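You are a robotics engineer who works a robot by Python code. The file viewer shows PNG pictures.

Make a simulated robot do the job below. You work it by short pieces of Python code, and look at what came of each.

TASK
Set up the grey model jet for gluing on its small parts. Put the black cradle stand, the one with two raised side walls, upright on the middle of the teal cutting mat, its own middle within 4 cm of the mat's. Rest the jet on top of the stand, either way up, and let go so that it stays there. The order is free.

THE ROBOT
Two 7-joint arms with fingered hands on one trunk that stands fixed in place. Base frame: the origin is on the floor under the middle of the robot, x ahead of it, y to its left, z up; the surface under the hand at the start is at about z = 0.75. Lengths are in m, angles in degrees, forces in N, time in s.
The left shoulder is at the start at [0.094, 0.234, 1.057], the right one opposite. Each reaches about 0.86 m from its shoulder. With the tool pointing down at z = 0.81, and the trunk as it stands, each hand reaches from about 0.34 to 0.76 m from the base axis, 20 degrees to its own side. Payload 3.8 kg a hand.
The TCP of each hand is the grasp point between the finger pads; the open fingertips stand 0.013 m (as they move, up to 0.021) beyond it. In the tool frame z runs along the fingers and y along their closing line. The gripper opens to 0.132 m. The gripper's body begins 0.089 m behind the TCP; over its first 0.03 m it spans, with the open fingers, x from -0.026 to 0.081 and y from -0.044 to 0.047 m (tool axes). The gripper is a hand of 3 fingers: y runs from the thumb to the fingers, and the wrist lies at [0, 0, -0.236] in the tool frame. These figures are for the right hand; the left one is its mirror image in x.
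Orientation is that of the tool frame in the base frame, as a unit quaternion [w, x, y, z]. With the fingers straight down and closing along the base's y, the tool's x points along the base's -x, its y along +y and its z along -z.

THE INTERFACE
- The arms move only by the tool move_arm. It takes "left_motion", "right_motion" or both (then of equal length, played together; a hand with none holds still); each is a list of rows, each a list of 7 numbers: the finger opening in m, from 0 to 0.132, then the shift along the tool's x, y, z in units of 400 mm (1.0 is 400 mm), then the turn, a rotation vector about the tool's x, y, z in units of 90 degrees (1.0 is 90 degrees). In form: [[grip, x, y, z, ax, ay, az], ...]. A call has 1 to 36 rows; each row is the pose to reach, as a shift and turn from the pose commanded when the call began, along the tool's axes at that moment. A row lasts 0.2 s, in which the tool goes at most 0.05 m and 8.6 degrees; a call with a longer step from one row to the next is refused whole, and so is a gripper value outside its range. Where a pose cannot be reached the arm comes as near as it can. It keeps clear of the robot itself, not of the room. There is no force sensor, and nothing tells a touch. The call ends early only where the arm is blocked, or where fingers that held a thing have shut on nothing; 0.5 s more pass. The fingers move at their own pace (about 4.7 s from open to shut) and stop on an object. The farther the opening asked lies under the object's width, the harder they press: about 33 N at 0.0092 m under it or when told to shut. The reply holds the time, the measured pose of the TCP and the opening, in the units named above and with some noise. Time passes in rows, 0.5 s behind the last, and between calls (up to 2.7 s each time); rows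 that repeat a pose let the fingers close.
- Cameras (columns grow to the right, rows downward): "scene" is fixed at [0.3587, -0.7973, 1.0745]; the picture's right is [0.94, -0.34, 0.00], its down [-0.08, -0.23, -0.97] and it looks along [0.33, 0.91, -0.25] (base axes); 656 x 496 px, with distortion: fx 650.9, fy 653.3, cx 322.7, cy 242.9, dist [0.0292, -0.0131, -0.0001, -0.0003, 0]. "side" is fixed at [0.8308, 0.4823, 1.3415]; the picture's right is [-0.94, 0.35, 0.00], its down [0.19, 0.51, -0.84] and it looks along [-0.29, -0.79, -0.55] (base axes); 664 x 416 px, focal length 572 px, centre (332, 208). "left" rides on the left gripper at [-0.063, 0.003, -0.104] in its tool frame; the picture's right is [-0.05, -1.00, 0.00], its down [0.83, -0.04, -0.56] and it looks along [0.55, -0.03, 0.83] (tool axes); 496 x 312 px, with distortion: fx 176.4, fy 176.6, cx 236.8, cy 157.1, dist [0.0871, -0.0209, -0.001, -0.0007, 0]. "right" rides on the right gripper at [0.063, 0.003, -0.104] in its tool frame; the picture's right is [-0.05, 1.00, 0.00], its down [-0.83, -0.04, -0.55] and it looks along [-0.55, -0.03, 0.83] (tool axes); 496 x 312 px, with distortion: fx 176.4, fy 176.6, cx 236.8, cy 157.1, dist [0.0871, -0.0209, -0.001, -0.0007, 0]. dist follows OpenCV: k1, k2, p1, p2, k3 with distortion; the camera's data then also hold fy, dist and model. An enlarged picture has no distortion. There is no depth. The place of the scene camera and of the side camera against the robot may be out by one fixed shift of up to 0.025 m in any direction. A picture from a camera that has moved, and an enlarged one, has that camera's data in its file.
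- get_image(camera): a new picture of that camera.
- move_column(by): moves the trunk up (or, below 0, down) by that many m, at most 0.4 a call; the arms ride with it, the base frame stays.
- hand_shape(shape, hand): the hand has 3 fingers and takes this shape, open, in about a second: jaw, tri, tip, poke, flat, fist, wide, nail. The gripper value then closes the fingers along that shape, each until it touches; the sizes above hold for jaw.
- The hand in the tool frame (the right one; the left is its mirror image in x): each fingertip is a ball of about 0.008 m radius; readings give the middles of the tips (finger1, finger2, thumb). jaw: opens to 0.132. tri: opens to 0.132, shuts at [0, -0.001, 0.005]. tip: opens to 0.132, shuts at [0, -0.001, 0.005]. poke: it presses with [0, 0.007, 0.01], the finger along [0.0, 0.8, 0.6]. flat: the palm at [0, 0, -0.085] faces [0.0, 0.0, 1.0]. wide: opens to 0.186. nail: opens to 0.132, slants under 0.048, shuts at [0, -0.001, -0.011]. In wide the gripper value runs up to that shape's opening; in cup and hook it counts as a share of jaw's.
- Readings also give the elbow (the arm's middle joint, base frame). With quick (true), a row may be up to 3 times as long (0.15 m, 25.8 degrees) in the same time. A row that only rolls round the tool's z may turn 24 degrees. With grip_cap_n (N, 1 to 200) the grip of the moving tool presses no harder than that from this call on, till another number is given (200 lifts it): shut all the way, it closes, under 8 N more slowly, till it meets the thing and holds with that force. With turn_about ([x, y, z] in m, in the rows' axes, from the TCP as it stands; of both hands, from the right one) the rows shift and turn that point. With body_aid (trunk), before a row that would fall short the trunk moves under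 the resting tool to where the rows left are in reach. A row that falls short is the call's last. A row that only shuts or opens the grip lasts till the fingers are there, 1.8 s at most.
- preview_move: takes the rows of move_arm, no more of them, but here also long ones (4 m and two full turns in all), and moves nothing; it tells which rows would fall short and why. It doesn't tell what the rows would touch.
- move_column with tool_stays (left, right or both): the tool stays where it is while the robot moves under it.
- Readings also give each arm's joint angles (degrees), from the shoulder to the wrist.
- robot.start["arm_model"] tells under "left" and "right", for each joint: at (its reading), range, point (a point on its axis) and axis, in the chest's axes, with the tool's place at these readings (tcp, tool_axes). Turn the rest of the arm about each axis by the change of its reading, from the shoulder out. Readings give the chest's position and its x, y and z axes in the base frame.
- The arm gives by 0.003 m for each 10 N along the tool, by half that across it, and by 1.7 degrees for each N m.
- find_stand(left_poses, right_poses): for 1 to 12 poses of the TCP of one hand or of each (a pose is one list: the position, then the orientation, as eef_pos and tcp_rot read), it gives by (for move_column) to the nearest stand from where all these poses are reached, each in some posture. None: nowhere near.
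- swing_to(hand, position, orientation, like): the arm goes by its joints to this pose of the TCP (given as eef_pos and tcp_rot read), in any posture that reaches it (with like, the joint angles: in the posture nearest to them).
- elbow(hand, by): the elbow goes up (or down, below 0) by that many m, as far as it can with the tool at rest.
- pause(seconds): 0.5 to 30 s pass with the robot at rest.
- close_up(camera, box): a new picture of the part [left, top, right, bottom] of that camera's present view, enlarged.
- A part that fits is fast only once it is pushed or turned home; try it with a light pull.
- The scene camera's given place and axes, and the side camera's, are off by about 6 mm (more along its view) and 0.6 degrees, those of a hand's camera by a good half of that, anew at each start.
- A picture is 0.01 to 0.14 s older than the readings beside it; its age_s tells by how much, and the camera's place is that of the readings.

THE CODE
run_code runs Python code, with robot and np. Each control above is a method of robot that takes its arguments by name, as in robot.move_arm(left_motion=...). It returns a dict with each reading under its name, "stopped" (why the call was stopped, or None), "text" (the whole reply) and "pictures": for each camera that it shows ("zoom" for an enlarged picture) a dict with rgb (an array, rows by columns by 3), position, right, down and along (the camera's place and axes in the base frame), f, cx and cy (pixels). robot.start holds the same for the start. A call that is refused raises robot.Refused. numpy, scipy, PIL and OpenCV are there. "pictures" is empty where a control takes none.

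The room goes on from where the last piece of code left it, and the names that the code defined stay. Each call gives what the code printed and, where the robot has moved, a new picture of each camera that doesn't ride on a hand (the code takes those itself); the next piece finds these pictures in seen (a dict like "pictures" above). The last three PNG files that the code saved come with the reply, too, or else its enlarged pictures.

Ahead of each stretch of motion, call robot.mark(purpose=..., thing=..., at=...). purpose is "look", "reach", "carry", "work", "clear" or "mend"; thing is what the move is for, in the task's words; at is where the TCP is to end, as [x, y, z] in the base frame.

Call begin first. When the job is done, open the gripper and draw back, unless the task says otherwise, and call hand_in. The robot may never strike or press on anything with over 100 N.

Request:
begin()

```text
The code runs in /workdir/runs/start0.
time: 0.0
left_eef_pos: [0.5528, 0.1542, 1.0201]
left_tcp_rot: [0.0, 0.001, 1.0, 0.0]
left_opening: 0.132
left_shape: jaw
left_fingertips: [[-0.0118, 0.0744, 0.0052], [0.012, 0.0744, 0.0048], [0.0002, -0.0743, 0.0038]]
left_joint angles: [121.5, 55.9, -54.7, 81.9, -82.4, 115.2, -33.1]
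left_elbow: [0.3854, 0.3644, 1.1258]
right_eef_pos: [0.4848, -0.2369, 1.0382]
right_tcp_rot: [0.001, -0.001, 1.0, 0.0]
right_opening: 0.132
right_shape: jaw
right_fingertips: [[0.0125, 0.0733, 0.0055], [-0.0123, 0.0736, 0.0052], [-0.0003, -0.0753, 0.0039]]
right_joint angles: [120.2, 74.7, -53.3, 99.0, -71.5, 115.2, 148.3]
right_elbow: [0.3209, -0.4478, 1.1399]
trunk travel left (down, up): [-0.35, 0.132]
chest position: [0.0465, -0.0004, 1.0486]
chest axes: [[0.8738, -0.0002, -0.4863], [0.0002, 1.0, 0.0], [0.4863, -0.0001, 0.8738]]
at 0 s; pictures: scene, side
```

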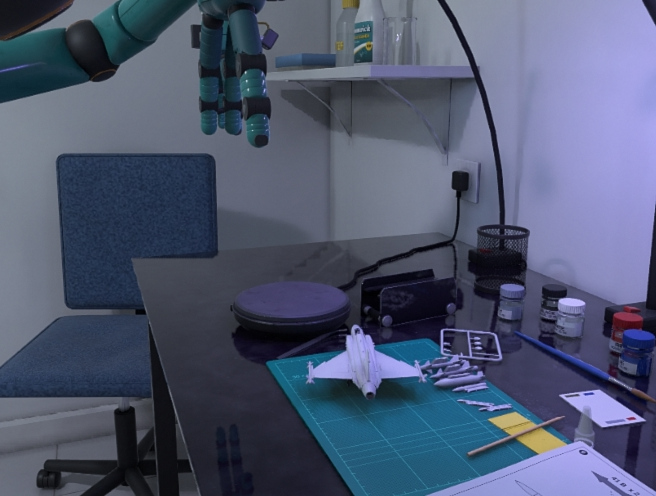

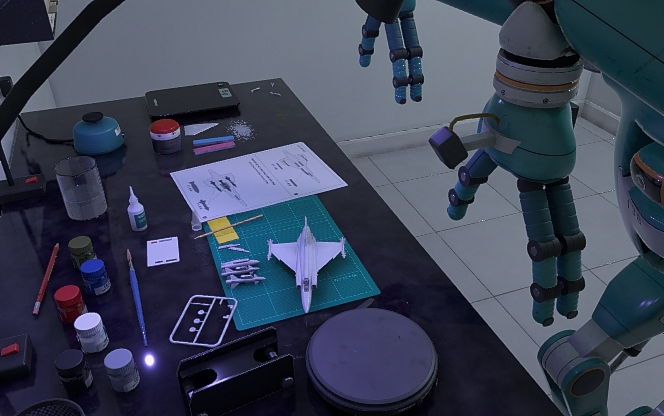

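```python
from PIL import Image
import json
print(robot.start.keys())
print(robot.start['arm_model'])
for k,p in robot.start['pictures'].items():
    print(k,{a:b for a,b in p.items() if a!='rgb'})
def save(p,name,s=1):
    im=Image.fromarray(p['rgb']); 
    if s!=1: im=im.resize((int(im.width*s),int(im.height*s)),Image.LANCZOS)
    im.save(name)
z1=robot.close_up(camera='scene',box=[290,245,490,410])['pictures']['zoom']
z2=robot.close_up(camera='side',box=[160,300,320,416])['pictures']['zoom']
z3=robot.close_up(camera='side',box=[190,185,400,340])['pictures']['zoom']
for z in (z1,z2,z3): print(z['rgb'].shape,{a:b for a,b in z.items() if a!='rgb'})
save(z1,'a.png');save(z2,'b.png');save(z3,'c.png')
```

```text
dict_keys(['stopped', 'text', 'time', 'left_eef_pos', 'left_tcp_rot', 'left_opening', 'left_shape', 'left_fingertips', 'left_joint angles', 'left_elbow', 'right_eef_pos', 'right_tcp_rot', 'right_opening', 'right_shape', 'right_fingertips', 'right_joint angles', 'right_elbow', 'trunk travel left (down, up)', 'chest position', 'chest axes', 'pictures', 'arm_model'])
{'left': {'at': [121.51, 55.86, -54.73, 81.9, -82.4, 115.16, -33.14], 'range': [[-66.0, 170.0], [-23.0, 147.0], [-147.0, 147.0], [2.0, 144.0], [-164.0, 164.0], [-115.0, 115.0], [-172.0, 172.0]], 'point': [[0.02, 0.1739, 0.0], [0.0374, 0.2337, 0.0297], [0.1018, 0.2798, 0.0852], [0.2559, 0.3627, 0.2308], [0.2963, 0.3079, 0.3037], [0.342, 0.1546, 0.4276], [0.3687, 0.1546, 0.3795]], 'axis': [[0.0, -0.9553, -0.2955], [-0.5227, -0.2519, 0.8145], [-0.6656, -0.4764, -0.5745], [0.7344, -0.2806, -0.618], [-0.2256, 0.7578, -0.6122], [0.7316, 0.5468, 0.4072], [-0.4863, 0.0001, 0.8738]], 'slides': [False, False, False, False, False, False, False], 'tcp': [0.4569, 0.1545, 0.221], 'tool_axes': [[-0.8738, 0.0, -0.4863],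 [0.0, 1.0, -0.0001], [0.4863, -0.0001, -0.8738]]}, 'right': {'at': [120.15, 74.69, -53.29, 99.03, -71.53, 115.16, 148.32], 'range': [[-66.0, 170.0], [-23.0, 147.0], [-147.0, 147.0], [2.0, 144.0], [-164.0, 164.0], [-115.0, 115.0], [-172.0, 172.0]], 'point': [[0.02, -0.1739, 0.0], [0.0376, -0.2339, 0.0293], [0.0826, -0.3041, 0.0783], [0.1958, -0.4483, 0.2132], [0.2305, -0.3931, 0.2886], [0.2726, -0.2372, 0.4106], [0.2994, -0.2372, 0.3626]], 'axis': [[0.0, -0.9553, 0.2955], [0.5023, -0.2555, -0.8261], [0.4645, -0.726, 0.507], [-0.8386, -0.1768, 0.5152], [0.208, 0.7702, 0.6029], [-0.7432, 0.5252, -0.4146], [0.4872, 0.0, -0.8733]], 'slides': [False, False, False, False, False, False, False], 'tcp': [0.3878, -0.2372, 0.2042], 'tool_axes': [[-0.8733, 0.0001, -0.4872], [0.0001, 1.0, 0.0], [0.4872, 0.0, -0.8733]]}}
scene {'position': array([ 0.3587, -0.7973,  1.0745]), 'right': array([ 0.9419, -0.336 ,  0.    ]), 'down': array([-0.0824, -0.2311, -0.9694]), 'along': array([ 0.3257,  0.9131, -0.2453]), 'f': 650.9, 'cx': 322.7, 'cy': 242.9, 'fy': 653.3, 'dist': array([ 0.0292, -0.0131, -0.0001, -0.0003,  0.    ]), 'model': 'radial', 'age_s': 0.049}
right {'position': array([ 0.4213, -0.2324,  1.1425]), 'right': array([5.210e-02, 9.986e-01, 6.000e-04]), 'down': array([ 0.8297, -0.0436,  0.5564]), 'along': array([ 0.5557, -0.0285, -0.8309]), 'f': 176.4, 'cx': 236.8, 'cy': 157.1, 'fy': 176.6, 'dist': array([ 0.0871, -0.0209, -0.001 , -0.0007,  0.    ]), 'model': 'radial', 'age_s': 0.043}
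left {'position': array([0.6169, 0.1571, 1.1244]), 'right': array([ 5.110e-02, -9.987e-01,  2.000e-04]), 'down': array([-0.8306, -0.0425,  0.5552]), 'along': array([-0.5545, -0.0285, -0.8317]), 'f': 176.4, 'cx': 236.8, 'cy': 157.1, 'fy': 176.6, 'dist': array([ 0.0871, -0.0209, -0.001 , -0.0007,  0.    ]), 'model': 'radial', 'age_s': 0.051}
side {'position': array([0.8308, 0.4823, 1.3415]), 'right': array([-0.9379,  0.3469,  0.    ]), 'down': array([ 0.1895,  0.5124, -0.8376]), 'along': array([-0.2906, -0.7855, -0.5463]), 'f': 571.5, 'cx': 332.0, 'cy': 208.0, 'age_s': 0.032}
(502, 656, 3) {'position': array([ 0.3587, -0.7973,  1.0745]), 'right': array([ 0.9419, -0.336 ,  0.    ]), 'down': array([-0.0824, -0.2311, -0.9694]), 'along': array([ 0.3257,  0.9131, -0.2453]), 'f': 1990.7, 'cx': 122.5, 'cy': -6.5, 'age_s': 0.049}
(416, 664, 3) {'position': array([0.8308, 0.4823, 1.3415]), 'right': array([-0.9379,  0.3469,  0.    ]), 'down': array([ 0.1895,  0.5124, -0.8376]), 'along': array([-0.2906, -0.7855, -0.5463]), 'f': 2049.4, 'cx': 661.9, 'cy': -329.9, 'age_s': 0.032}
(416, 664, 3) {'position': array([0.8308, 0.4823, 1.3415]), 'right': array([-0.9379,  0.3469,  0.    ]), 'down': array([ 0.1895,  0.5124, -0.8376]), 'along': array([-0.2906, -0.7855, -0.5463]), 'f': 1533.8, 'cx': 431.3, 'cy': 61.7, 'age_s': 0.032}
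at 0 s; pictures: a.png, b.png, c.png
```

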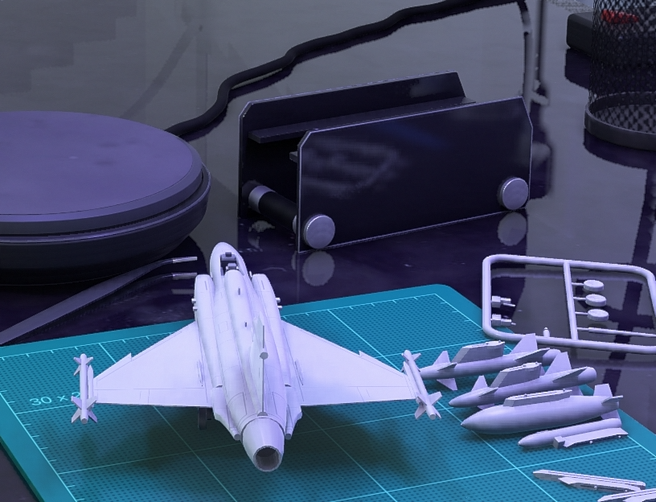

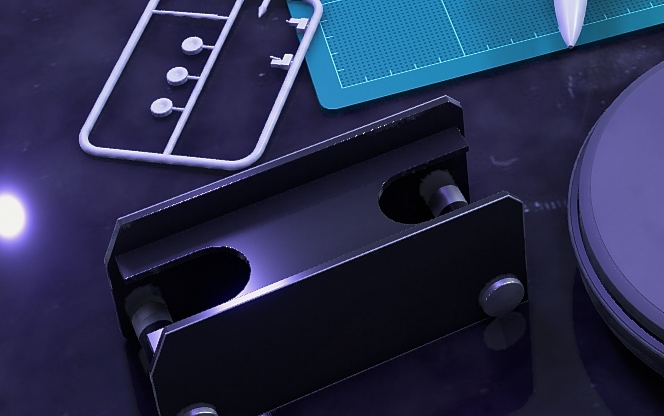

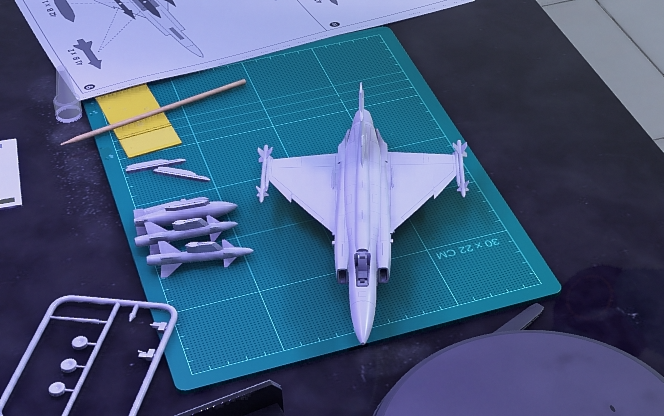

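```python
L0=robot.get_image(camera='left')['pictures']['left']
R0=robot.get_image(camera='right')['pictures']['right']
save(L0,'a.png',2);save(R0,'b.png',2)
S0=robot.start['pictures']['scene'];D0=robot.start['pictures']['side']
save(D0,'c.png',2)
```

```text
at 0 s; pictures: a.png, b.png, c.png
```

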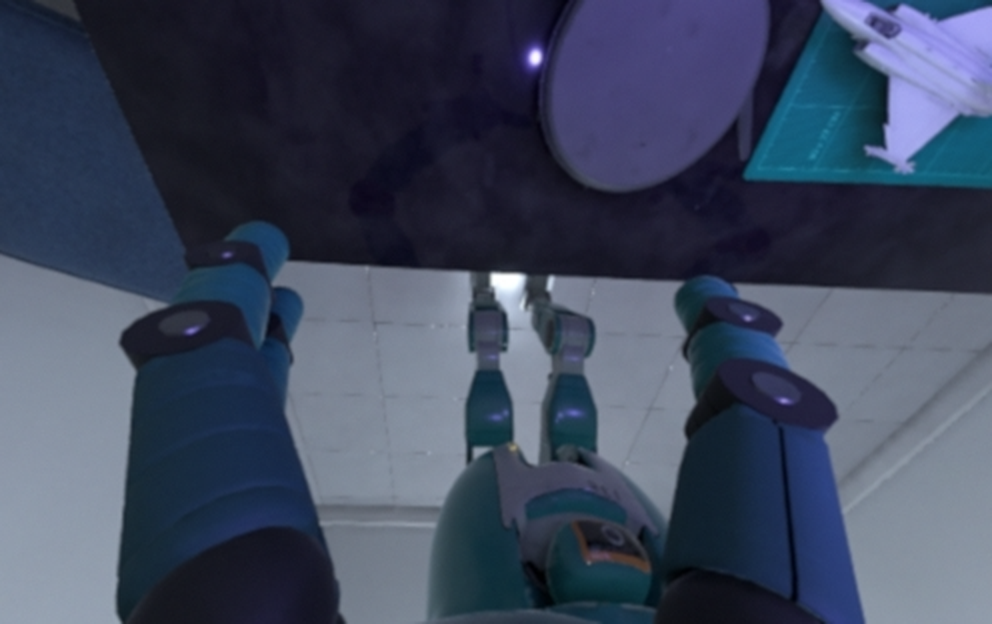

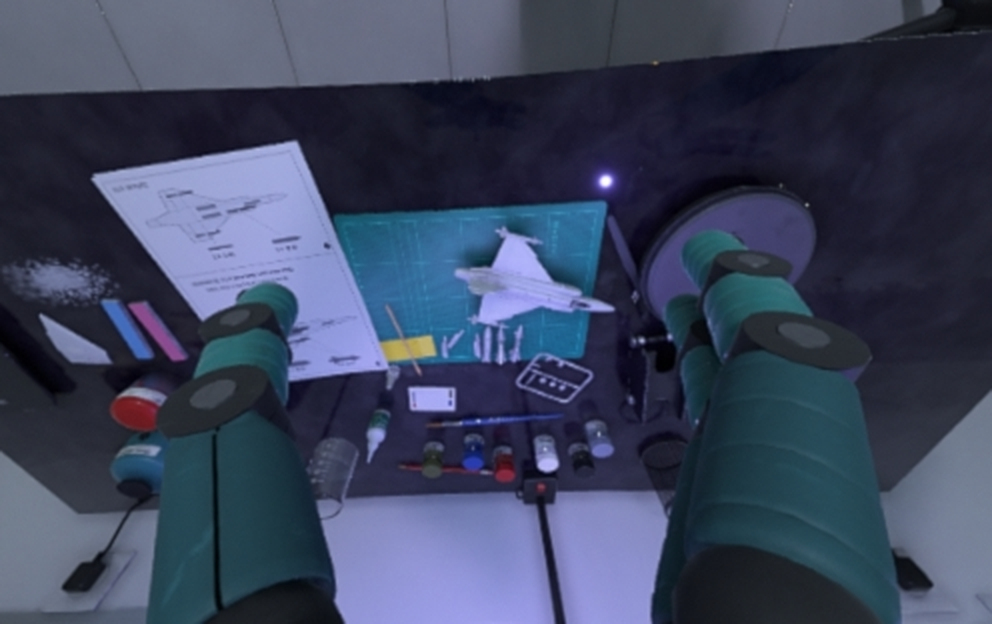

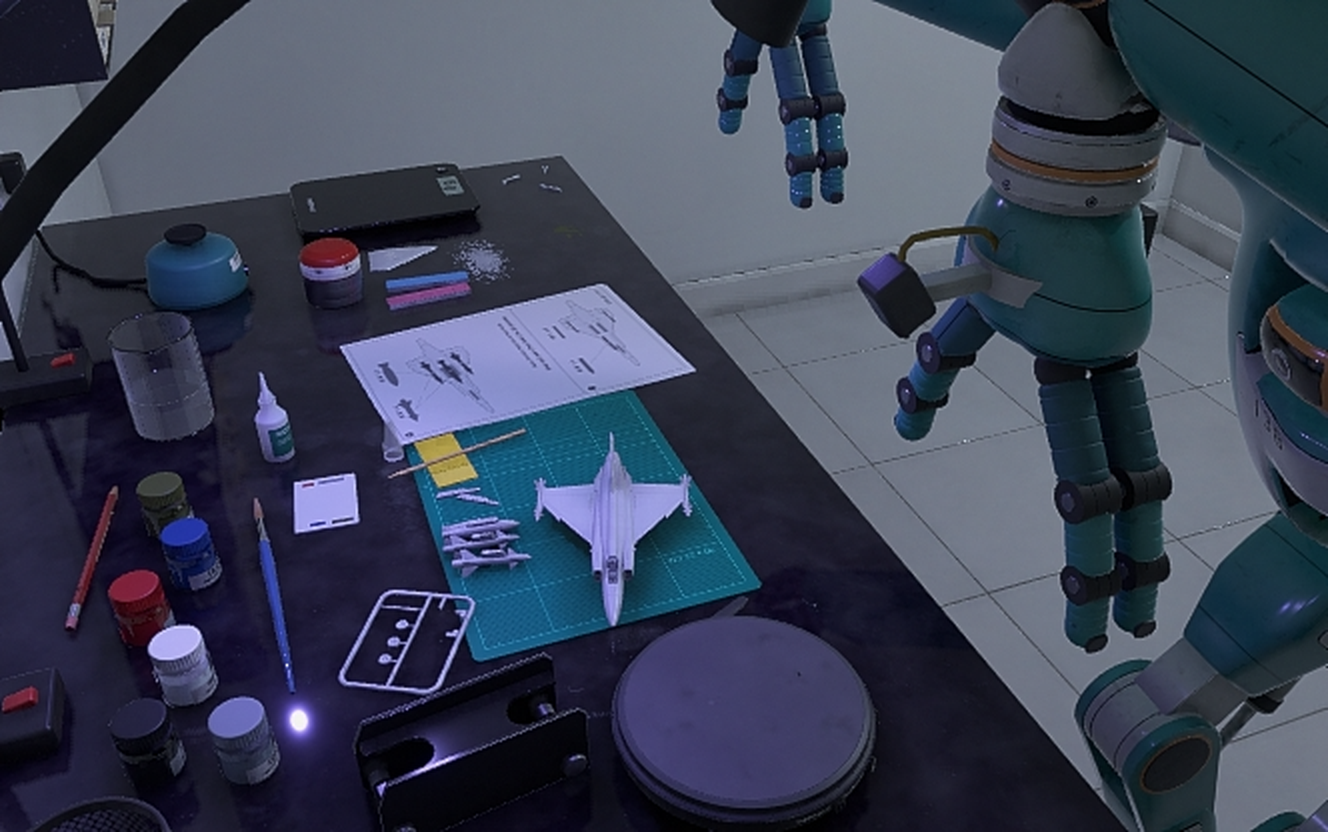

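```python
import cv2
from scipy.spatial.transform import Rotation as Rot
def ray(p,u,v):
    if p.get('dist') is not None:
        K=np.array([[p['f'],0,p['cx']],[0,p.get('fy',p['f']),p['cy']],[0,0,1.]])
        x,y=cv2.undistortPointsIter(np.array([[[u,v]]],float),K,np.array(p['dist'],float),None,None,(3,100,1e-9))[0,0]
    else:
        x=(u-p['cx'])/p['f'];y=(v-p['cy'])/p['f']
    d=x*np.array(p['right'])+y*np.array(p['down'])+np.array(p['along'])
    return np.array(p['position'],float),d/np.linalg.norm(d)
def onz(p,u,v,z):
    o,d=ray(p,u,v);return o+d*(z-o[2])/d[2]
def tri(*obs):
    A=np.zeros((3,3));b=np.zeros(3);rs=[]
    for p,u,v in obs:
        o,d=ray(p,u,v);M=np.eye(3)-np.outer(d,d);A+=M;b+=M@o;rs.append((o,M))
    X=np.linalg.solve(A,b)
    return X,[round(float(np.linalg.norm(M@(X-o))),4) for o,M in rs]
def proj(p,X):
    X=np.atleast_2d(X)-np.array(p['position'])
    x=X@np.array(p['right']);y=X@np.array(p['down']);z=X@np.array(p['along'])
    x=x/z;y=y/z
    if p.get('dist') is not None:
        k1,k2,p1,p2,k3=p['dist'];r2=x*x+y*y;f=1+k1*r2+k2*r2**2+k3*r2**3
        x,y=x*f+2*p1*x*y+p2*(r2+2*x*x),y*f+p1*(r2+2*y*y)+2*p2*x*y
    return np.stack([x*p['f']+p['cx'],y*p.get('fy',p['f'])+p['cy']],1)
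np.set_printoptions(precision=4,suppress=True)
def cu(cam,box): return robot.close_up(camera=cam,box=box)['pictures']['zoom']
r1=cu('right',[155,85,345,215])
l1=cu('left',[350,0,496,110])
s1=cu('scene',[250,310,600,496])
save(r1,'a.png',2.5);save(l1,'b.png',2);save(s1,'c.png',2)
print(r1['rgb'].shape,l1['rgb'].shape,s1['rgb'].shape)
```

```text
(312, 496, 3) (312, 496, 3) (502, 656, 3)
at 0 s; pictures: a.png, b.png, c.png
```

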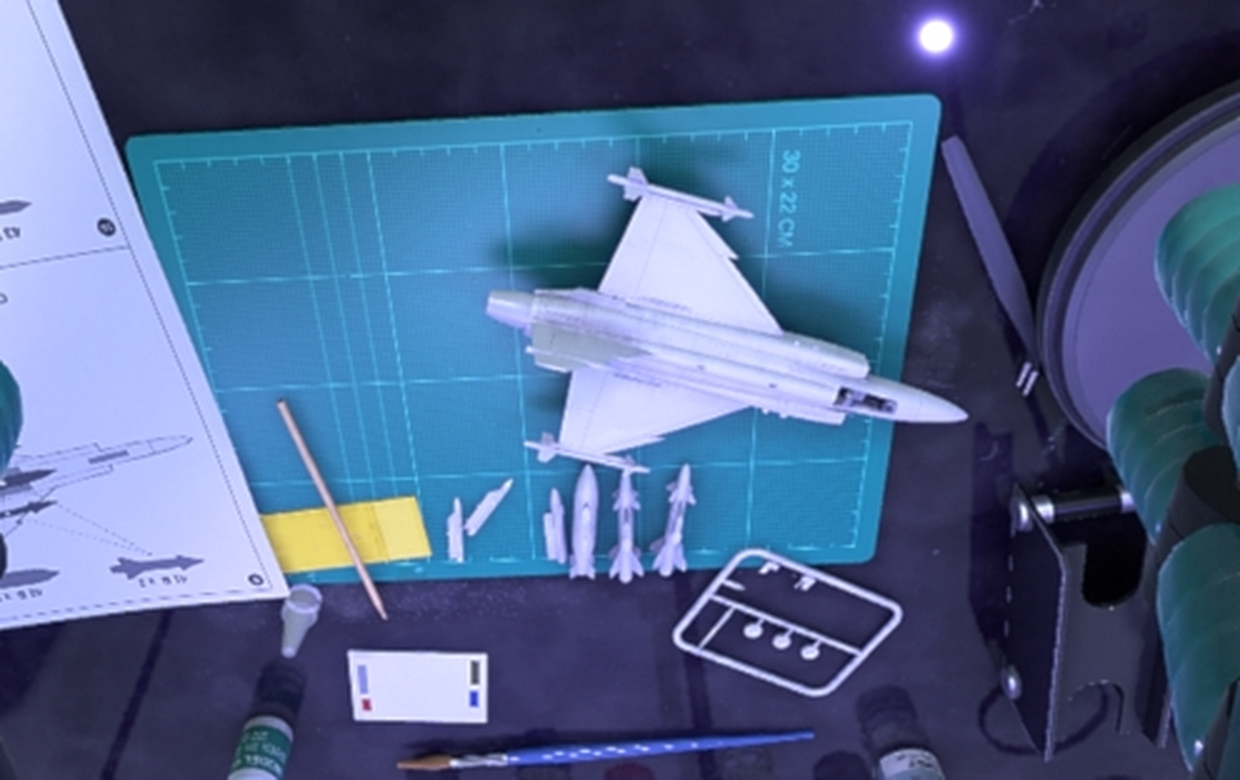

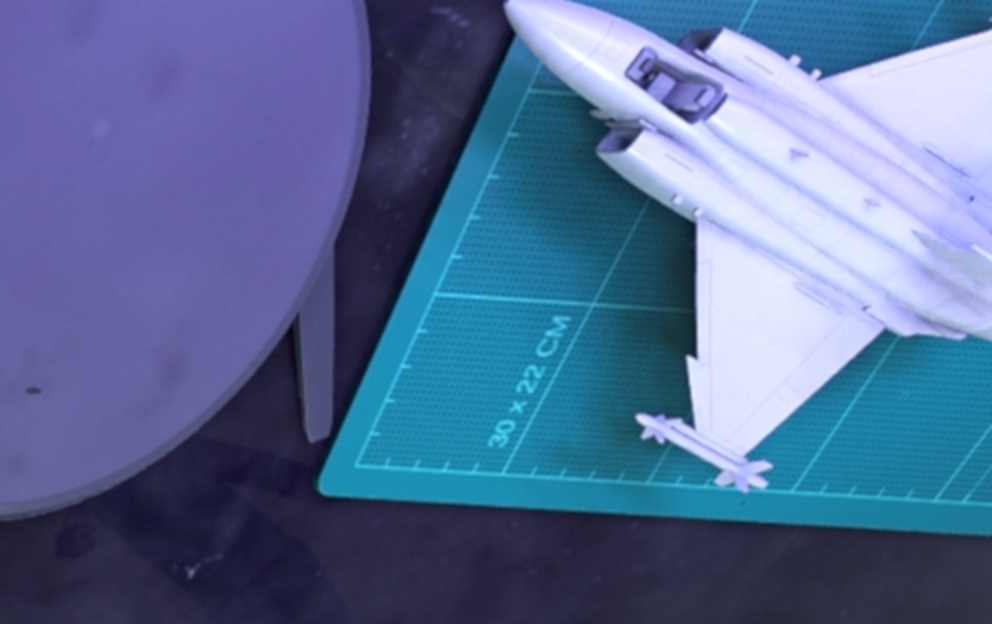

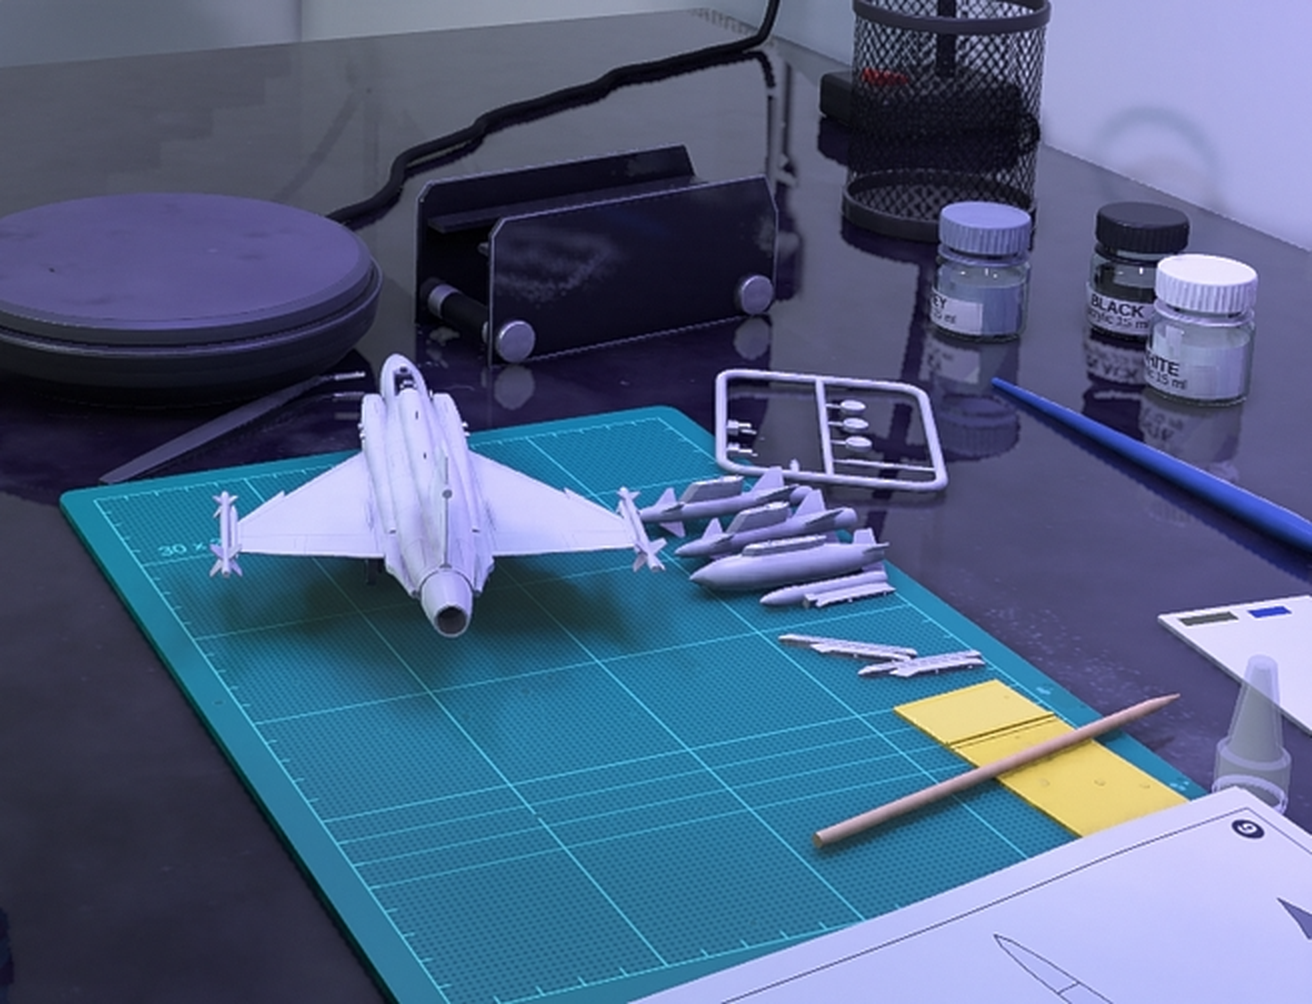

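```python
def sc(p,u,v,s): return (p,(u+.5)/s-.5,(v+.5)/s-.5)
R_=lambda u,v:sc(r1,u,v,2.5); L_=lambda u,v:sc(l1,u,v,2); S_=lambda u,v:sc(s1,u,v,2); D_=lambda u,v:(z3,u,v); D2=lambda u,v:(z2,u,v); S2=lambda u,v:(z1,u,v)
pts={'A':[R_(911,122),L_(358,465),S_(97,499),D_(541,284)],
'B':[R_(855,546),S_(668,418),D2(341,87)],
'C':[R_(155,162),D_(379,35)],
'nose':[R_(968,416),L_(506,5),D2(571,47)],
'noz':[S_(451,621),R_(489,305)],
'wnf':[R_(752,215),L_(637,417),D_(465,198),S_(223,491)],
'wff':[R_(649,470),D_(260,203),S_(622,487)],
'tp1':[R_(281,402),D_(245,81),S_(817,842)],
'tp2':[R_(386,620),D_(61,144),S_(1180,695)],
'y1':[R_(415,496),D_(182,143),S_(894,707)],
'y2':[R_(431,555),D_(128,157),S_(996,681)],
'st1':[S2(309,131),D2(446,96)],
'st2':[S2(522,97),D2(119,218)],
'st3':[S2(249,102),D2(508,192)],
'st4':[S2(457,72),D2(164,329)],
}
for k,o in pts.items(): print(k,*tri(*o))
f1=cu('scene',[180,60,300,160]); f2=cu('side',[340,30,440,115]); f3=cu('side',[430,170,600,340])
save(f1,'a.png');save(f2,'b.png');save(f3,'c.png',2)
for h in('left','right'):
    st=robot.start;q=st[h+'_tcp_rot'];Rm=Rot.from_quat([*q[1:],q[0]])
    T=np.array(st[h+'_eef_pos'])+Rm.apply(st[h+'_fingertips'])
    print(h,T,proj(f1,T),proj(f2,T),proj(f3,T)*2)
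```

```text
A [ 0.5471 -0.1126  0.7581] [0.0068, 0.0043, 0.0077, 0.0048]
B [ 0.746  -0.1112  0.7568] [0.007, 0.0076, 0.0047]
C [ 0.5488 -0.3796  0.7712] [0.0023, 0.0023]
nose [ 0.6618 -0.0772  0.7872] [0.0012, 0.0017, 0.0006]
noz [ 0.6031 -0.2625  0.7741] [0.0047, 0.0047]
wnf [ 0.5696 -0.1716  0.7823] [0.0062, 0.0038, 0.0045, 0.0077]
wff [ 0.6799 -0.2074  0.7816] [0.0058, 0.0052, 0.0072]
tp1 [ 0.6513 -0.3607  0.762 ] [0.0067, 0.0065, 0.0071]
tp2 [ 0.7777 -0.3325  0.7618] [0.0058, 0.0061, 0.0074]
y1 [ 0.7054 -0.3102  0.7598] [0.0059, 0.0058, 0.0068]
y2 [ 0.7399 -0.3069  0.7596] [0.0059, 0.0062, 0.0075]
st1 [ 0.7147 -0.0493  0.8048] [0.0029, 0.0029]
st2 [ 0.8328 -0.0311  0.8038] [0.0046, 0.0046]
st3 [0.7071 0.0011 0.8037] [0.0022, 0.0022]
st4 [0.8261 0.0189 0.8023] [0.0041, 0.0041]
left [[0.5647 0.2286 1.0149]
 [0.5409 0.2286 1.0153]
 [0.5525 0.0799 1.0163]] [[258.3863 284.5636]
 [181.7012 284.7518]
 [324.4197 310.7993]] [[1040.845  1443.661 ]
 [1161.8477 1406.1993]
 [ 639.3358  936.6701]] [[761.1095 758.4406]
 [882.1078 720.9802]
 [359.6147 251.4677]]
right [[ 0.4722 -0.1636  1.0327]
 [ 0.497  -0.1633  1.033 ]
 [ 0.4853 -0.3122  1.0343]] [[187.555  312.7329]
 [315.2691 307.9001]
 [453.0689 362.014 ]] [[450.5989 368.451 ]
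 [370.8391 380.0587]
 [200.0309 196.4475]] [[ 170.8846 -316.7311]
 [  91.1276 -305.1237]
 [ -79.6745 -488.7283]]
at 0 s; pictures: a.png, b.png, c.png
```

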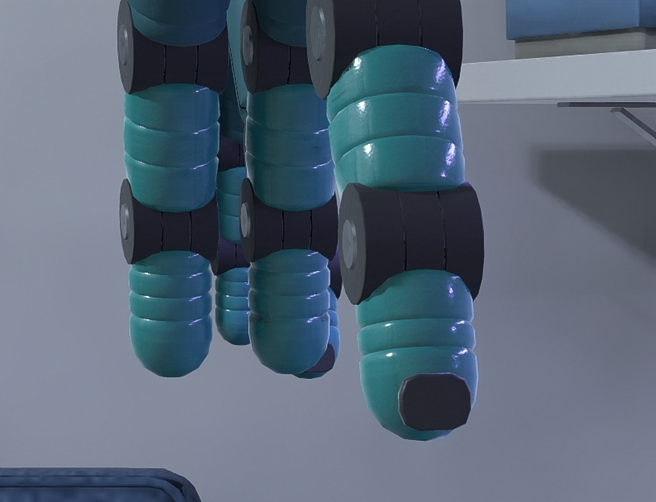

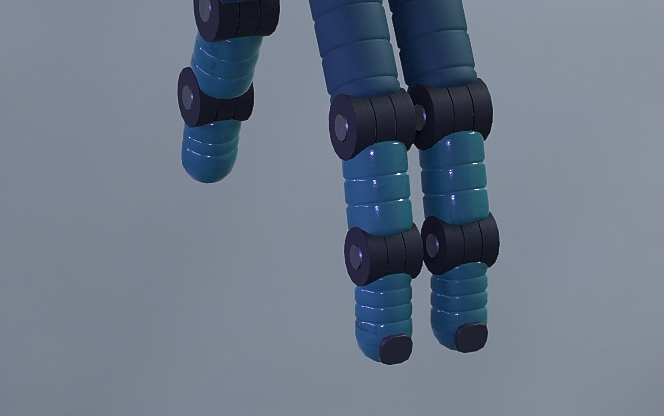

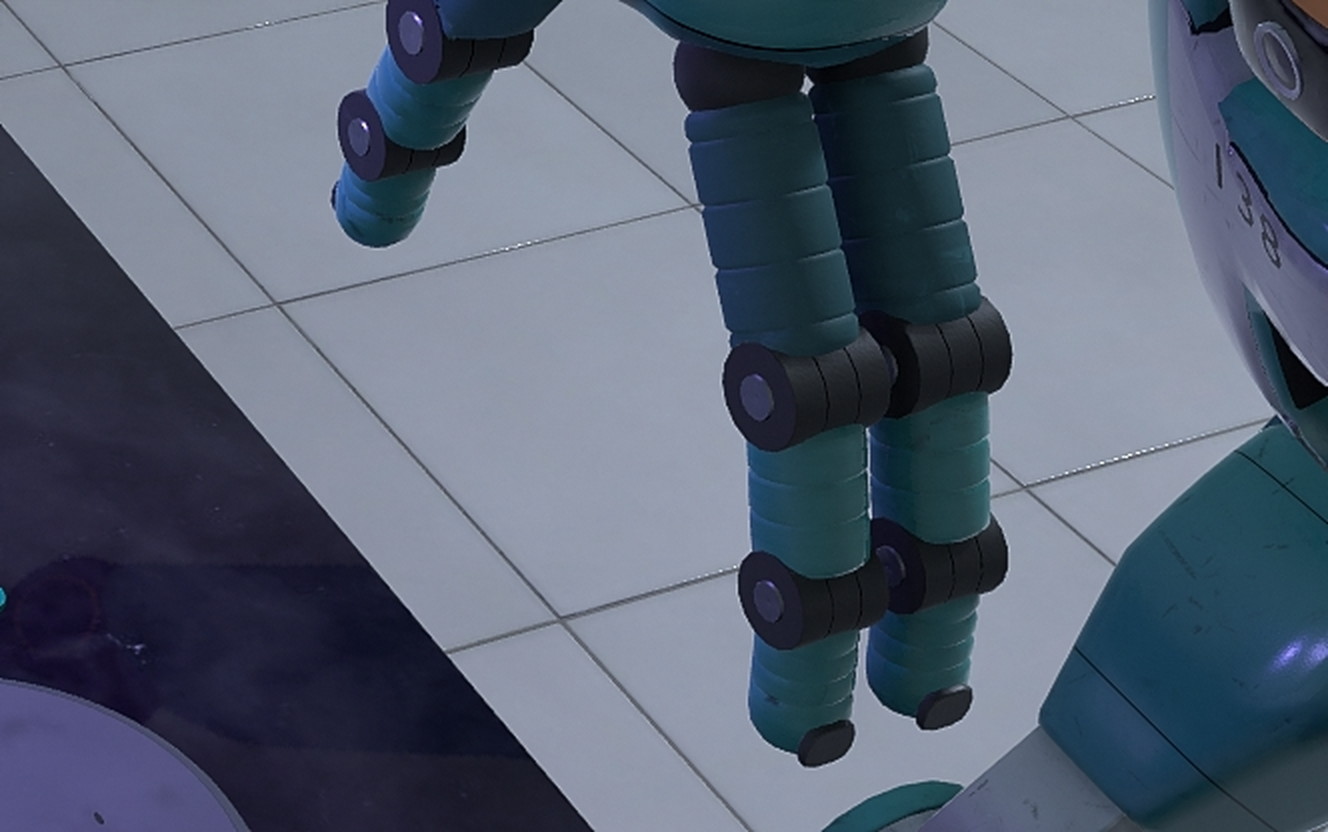

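```python
from scipy.optimize import least_squares
camof={}
def tag(p,n): p['cam']=n; return p
for p in (S0,z1,s1,f1): tag(p,'scene')
for p in (D0,z2,z3,f2,f3): tag(p,'side')
for p in (R0,r1): tag(p,'right')
for p in (L0,l1): tag(p,'left')
def cu(cam,box): return tag(robot.close_up(camera=cam,box=box)['pictures']['zoom'],cam)
def gi(cam): return tag(robot.get_image(camera=cam)['pictures'][cam],cam)
cams=['scene','side','right','left']
corr={c:np.zeros(6) for c in cams}
def C(p,cr=None):
    c=(cr or corr)[p['cam']]
    M=np.stack([p['right'],p['down'],p['along']],1)
    q={k:v for k,v in p.items()}
    q['position']=np.array(p['position'])+M@c[:3]
    M2=M@Rot.from_rotvec(c[3:]).as_matrix()
    q['right'],q['down'],q['along']=M2.T
    return q
def tips(st,h):
    q=st[h+'_tcp_rot'];Rm=Rot.from_quat([*q[1:],q[0]])
    return np.array(st[h+'_eef_pos'])+Rm.apply(st[h+'_fingertips'])
TL=tips(robot.start,'left');TR=tips(robot.start,'right')
known=[(TR[0],(f1,170,338)),(TR[1],(f1,289,336)),(TR[2],(f1,418,383)),(TL[0],(f1,238,323)),(TL[2],(f1,311,351)),
(TR[0],(f2,458,325)),(TR[1],(f2,383,337)),(TR[2],(f2,209,156)),(TL[0],sc(f3,801,705,2)),(TL[1],sc(f3,918,668,2)),(TL[2],sc(f3,379,204,2))]
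def bundle():
    names=[k for k in pts if k!='noz']
    x0=np.r_[np.zeros(27),np.concatenate([tri(*pts[k])[0] for k in names])]
    def err(p,u,v,X,cr):
        q=C(p,cr);d=np.dot(X-q['position'],q['along'])
        return (proj(q,X)[0]-[u,v])/q['f']*d
    def res(x):
        cr={c:x[6*i:6*i+6] for i,c in enumerate(cams)};sh=x[24:27];r=[sh/0.012]
        for c,p in (('scene',S0),('side',D0)):
            M=np.stack([p['right'],p['down'],p['along']],1)
            r+=[(cr[c][:3]-M.T@sh)/[.004,.004,.007],cr[c][3:]/np.radians(.45)]
        for c in ('left','right'): r+=[cr[c][:3]/.0025,cr[c][3:]/np.radians(.3)]
        P=dict(zip(names,x[27:].reshape(-1,3)))
        for k in names:
            for p,u,v in pts[k]: r.append(err(p,u,v,P[k],cr)/.0007)
        for X,(p,u,v) in known: r.append(err(p,u,v,X,cr)/.0015)
        r.append(np.array([P['A'][2]-P['B'][2],P['A'][2]-P['C'][2]])/.0005)
        return np.concatenate(r)
    s=least_squares(res,x0,loss='soft_l1',x_scale=.01)
    for i,c in enumerate(cams): corr[c]=s.x[6*i:6*i+6];print(c,corr[c][:3],np.degrees(corr[c][3:]))
    print('shift',s.x[24:27],'cost',s.cost)
bundle()
def T3(*obs): return tri(*[(C(p),u,v) for p,u,v in obs])
def OZ(o,z): return onz(C(o[0]),o[1],o[2],z)
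for k,o in pts.items(): print(k,*T3(*o))
```

```text
scene [ 0.0046  0.0047 -0.0009] [ 0.8899  0.0387 -0.0014]
side [-0.0031  0.0073  0.0074] [-0.2072  0.0336  0.2456]
right [-0.0007 -0.0002  0.0004] [ 0.161  -0.2784  0.0529]
left [-0.0053 -0.0007  0.0002] [ 0.0068 -0.229  -0.1645]
shift [ 0.0033 -0.0017 -0.0064] cost 13.321334858826727
A [ 0.5507 -0.1082  0.7556] [0.0002, 0.0002, 0.0004, 0.0004]
B [ 0.7506 -0.1084  0.7557] [0.0009, 0.0018, 0.001]
C [ 0.5507 -0.3869  0.7554] [0.0004, 0.0004]
nose [ 0.665  -0.0764  0.7775] [0.0002, 0.0003, 0.0003]
noz [ 0.6034 -0.2653  0.7792] [0.0007, 0.0007]
wnf [ 0.573  -0.1678  0.7793] [0.0005, 0.0, 0.0005, 0.0002]
wff [ 0.6844 -0.2049  0.7792] [0.0005, 0.0005, 0.0006]
tp1 [ 0.655  -0.3593  0.7586] [0.0005, 0.0004, 0.0004]
tp2 [ 0.7813 -0.3315  0.7592] [0.0004, 0.0003, 0.0001]
y1 [ 0.7093 -0.3087  0.7569] [0.0002, 0.0002, 0.0004]
y2 [ 0.7437 -0.3055  0.7569] [0.0001, 0.0003, 0.0004]
st1 [ 0.7233 -0.0366  0.8089] [0.0003, 0.0003]
st2 [ 0.8396 -0.021   0.8087] [0.0, 0.0]
st3 [0.7159 0.0137 0.8089] [0.0001, 0.0001]
st4 [0.8329 0.029  0.8083] [0.0001, 0.0001]
at 0 s; pictures: none, as the robot has not moved
```

```python
def gam(p,name,s=2,g=.55):
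    a=(255*(p['rgb']/255.)**g).astype(np.uint8)
    Image.fromarray(a).resize((int(a.shape[1]*s),int(a.shape[0]*s)),Image.LANCZOS).save(name)
j1=cu('scene',[305,318,428,410]); gam(j1,'a.png',2,.75)
gam(z2,'b.png')
r2=cu('right',[285,150,368,215]); gam(r2,'c.png',2.5)
```

```text
at 0 s; pictures: a.png, b.png, c.png
```

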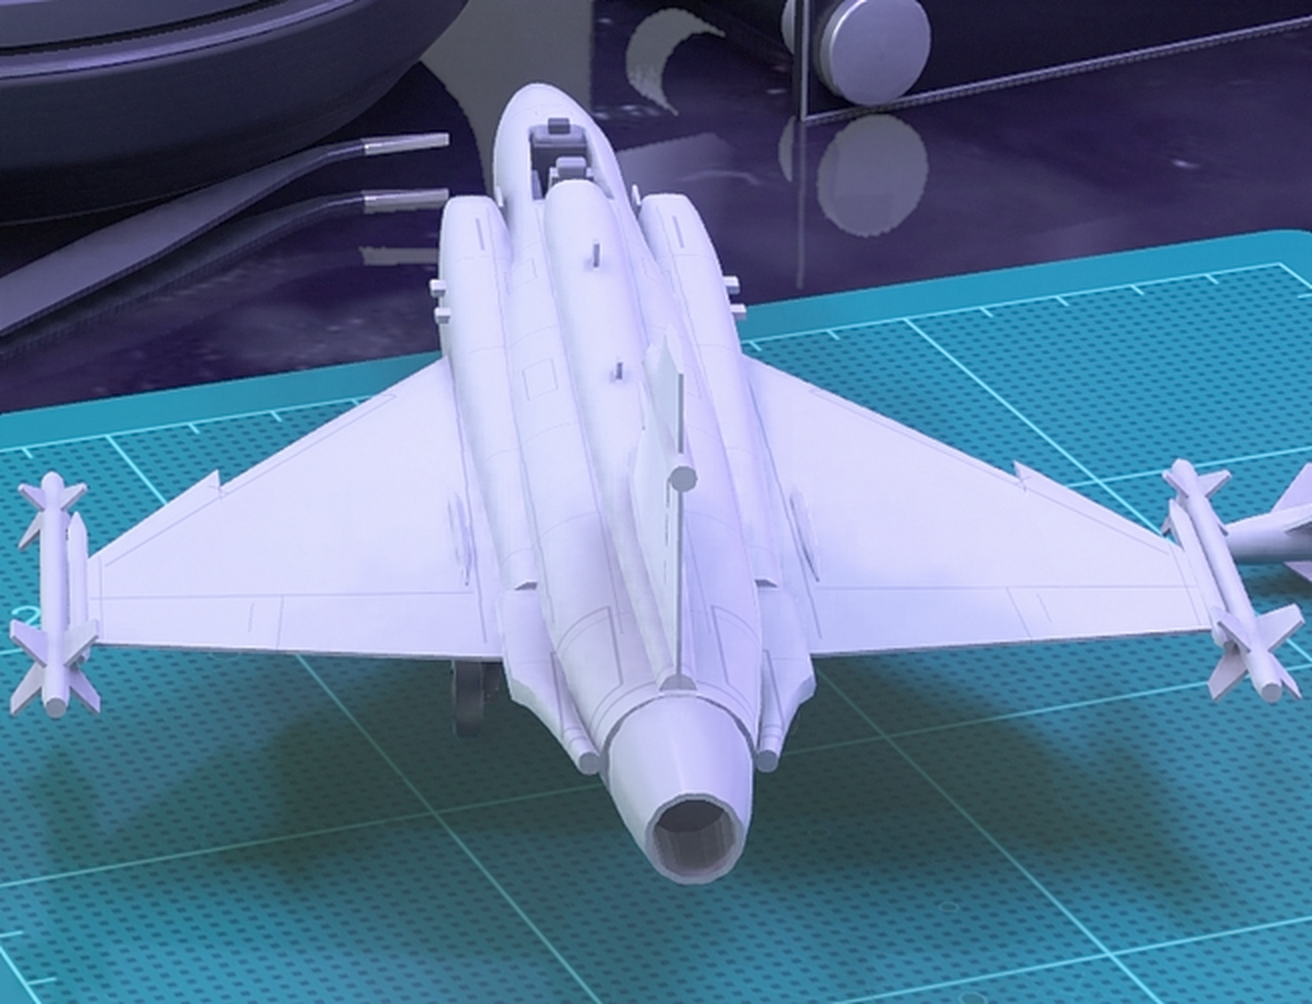

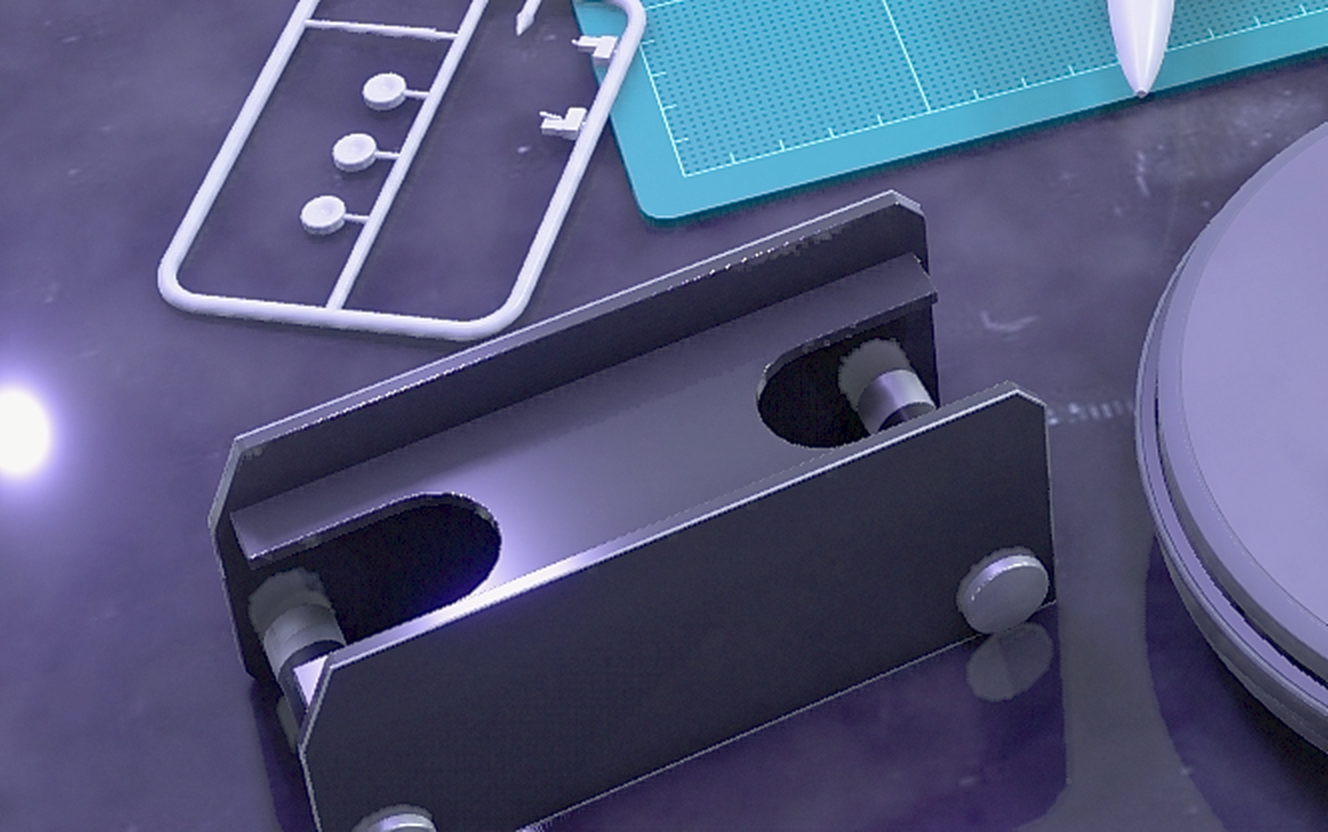

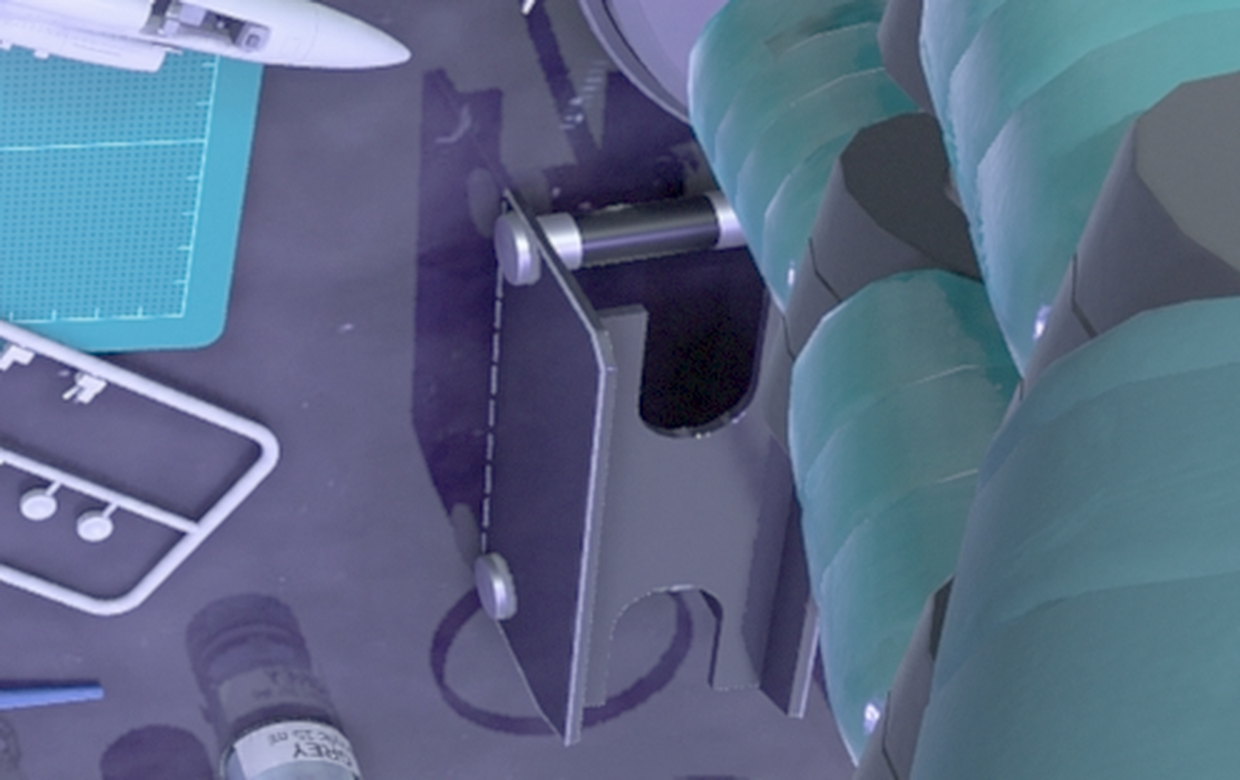

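```python
Z2=lambda u,v:sc(z2,u,v,2); R2=lambda u,v:sc(r2,u,v,2.5); J1=lambda u,v:sc(j1,u,v,2)
P={k:T3(*o)[0] for k,o in pts.items()}
top=[OZ(Z2(*p),.8087) for p in [(892,191),(236,438),(1018,391),(331,665)]]
print(np.array(top))
Sc=np.mean(top,0); sa=(top[1]-top[0]+top[3]-top[2]); sa/=np.linalg.norm(sa); sb=np.cross([0,0,1],sa)
print('stand',Sc,np.degrees(np.arctan2(sa[1],sa[0])))
inS=lambda X:np.array([(X-Sc)@sa,(X-Sc)@sb,X[2]])
for t in top: print(inS(t))
for n,o in {'slot1 corner':[Z2(936,291),R2(645,308)],'slot2 corner':[Z2(251,558),R2(606,704)],'bot':[Z2(1056,601),S2(241,212)],'bot2':[J1(803,120),R2(504,187)]}.items():
    X,e=T3(*o);print(n,inS(X),e)
zd=T3(Z2(936,291),R2(645,308))[0][2]
for p in [(911,253),(230,513),(758,400),(500,540),(815,448),(297,668)]: print(p,inS(OZ(Z2(*p),zd)))
for p in [(688,437),(672,586),(712,688),(757,380)]: print(p,inS(OZ(R2(*p),zd)))
ja=P['nose']-P['noz'];ja[2]=0;ja/=np.linalg.norm(ja);jb=np.cross([0,0,1],ja)
print('heading',np.degrees(np.arctan2(ja[1],ja[0])))
inJ=lambda X:np.array([(X-P['noz'])@ja,(X-P['noz'])@jb,X[2]])
for k in ('nose','wnf','wff'): print(k,inJ(P[k]))
print('wheel',inJ(OZ(J1(467,737),.7558)))
j2=cu('side',[255,205,360,320]); gam(j2,'a.png',2,1.3)
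j3=cu('right',[222,108,312,168]); gam(j3,'b.png',2.5,1.3)
j4=cu('left',[405,0,496,60]); gam(j4,'c.png',2.5,1.1)
```

```text
[[ 0.7235 -0.0373  0.8087]
 [ 0.84   -0.0209  0.8087]
 [ 0.7162  0.0149  0.8087]
 [ 0.8326  0.0308  0.8087]]
stand [ 0.7781 -0.0031  0.8087] 7.894898904791363
[-0.0587 -0.0264  0.8087]
[ 0.0589 -0.0261  0.8087]
[-0.0589  0.0264  0.8087]
[0.0587 0.0261 0.8087]
slot1 corner [-0.0607 -0.0134  0.7947] [0.0001, 0.0001]
slot2 corner [ 0.0626 -0.0127  0.7957] [0.0005, 0.0005]
bot [-0.0624  0.0272  0.755 ] [0.0007, 0.0007]
bot2 [-0.0647 -0.0277  0.7537] [0.0, 0.0]
(911, 253) [-0.0604 -0.0239  0.7947]
(230, 513) [ 0.0627 -0.0239  0.7947]
(758, 400) [-0.0237 -0.0049  0.7947]
(500, 540) [0.025  0.0029 0.7947]
(815, 448) [-0.0282  0.0096  0.7947]
(297, 668) [0.062  0.0122 0.7947]
(688, 437) [-0.0214 -0.0012  0.7947]
(672, 586) [ 0.0258 -0.0005  0.7947]
(712, 688) [0.0635 0.0119 0.7947]
(757, 380) [-0.0357  0.0118  0.7947]
heading 71.94796557018073
nose [ 0.1987 -0.      0.7775]
wnf [0.0833 0.0591 0.7793]
wff [ 0.0825 -0.0583  0.7792]
wheel [0.0695 0.0164 0.7558]
at 0 s; pictures: a.png, b.png, c.png
```

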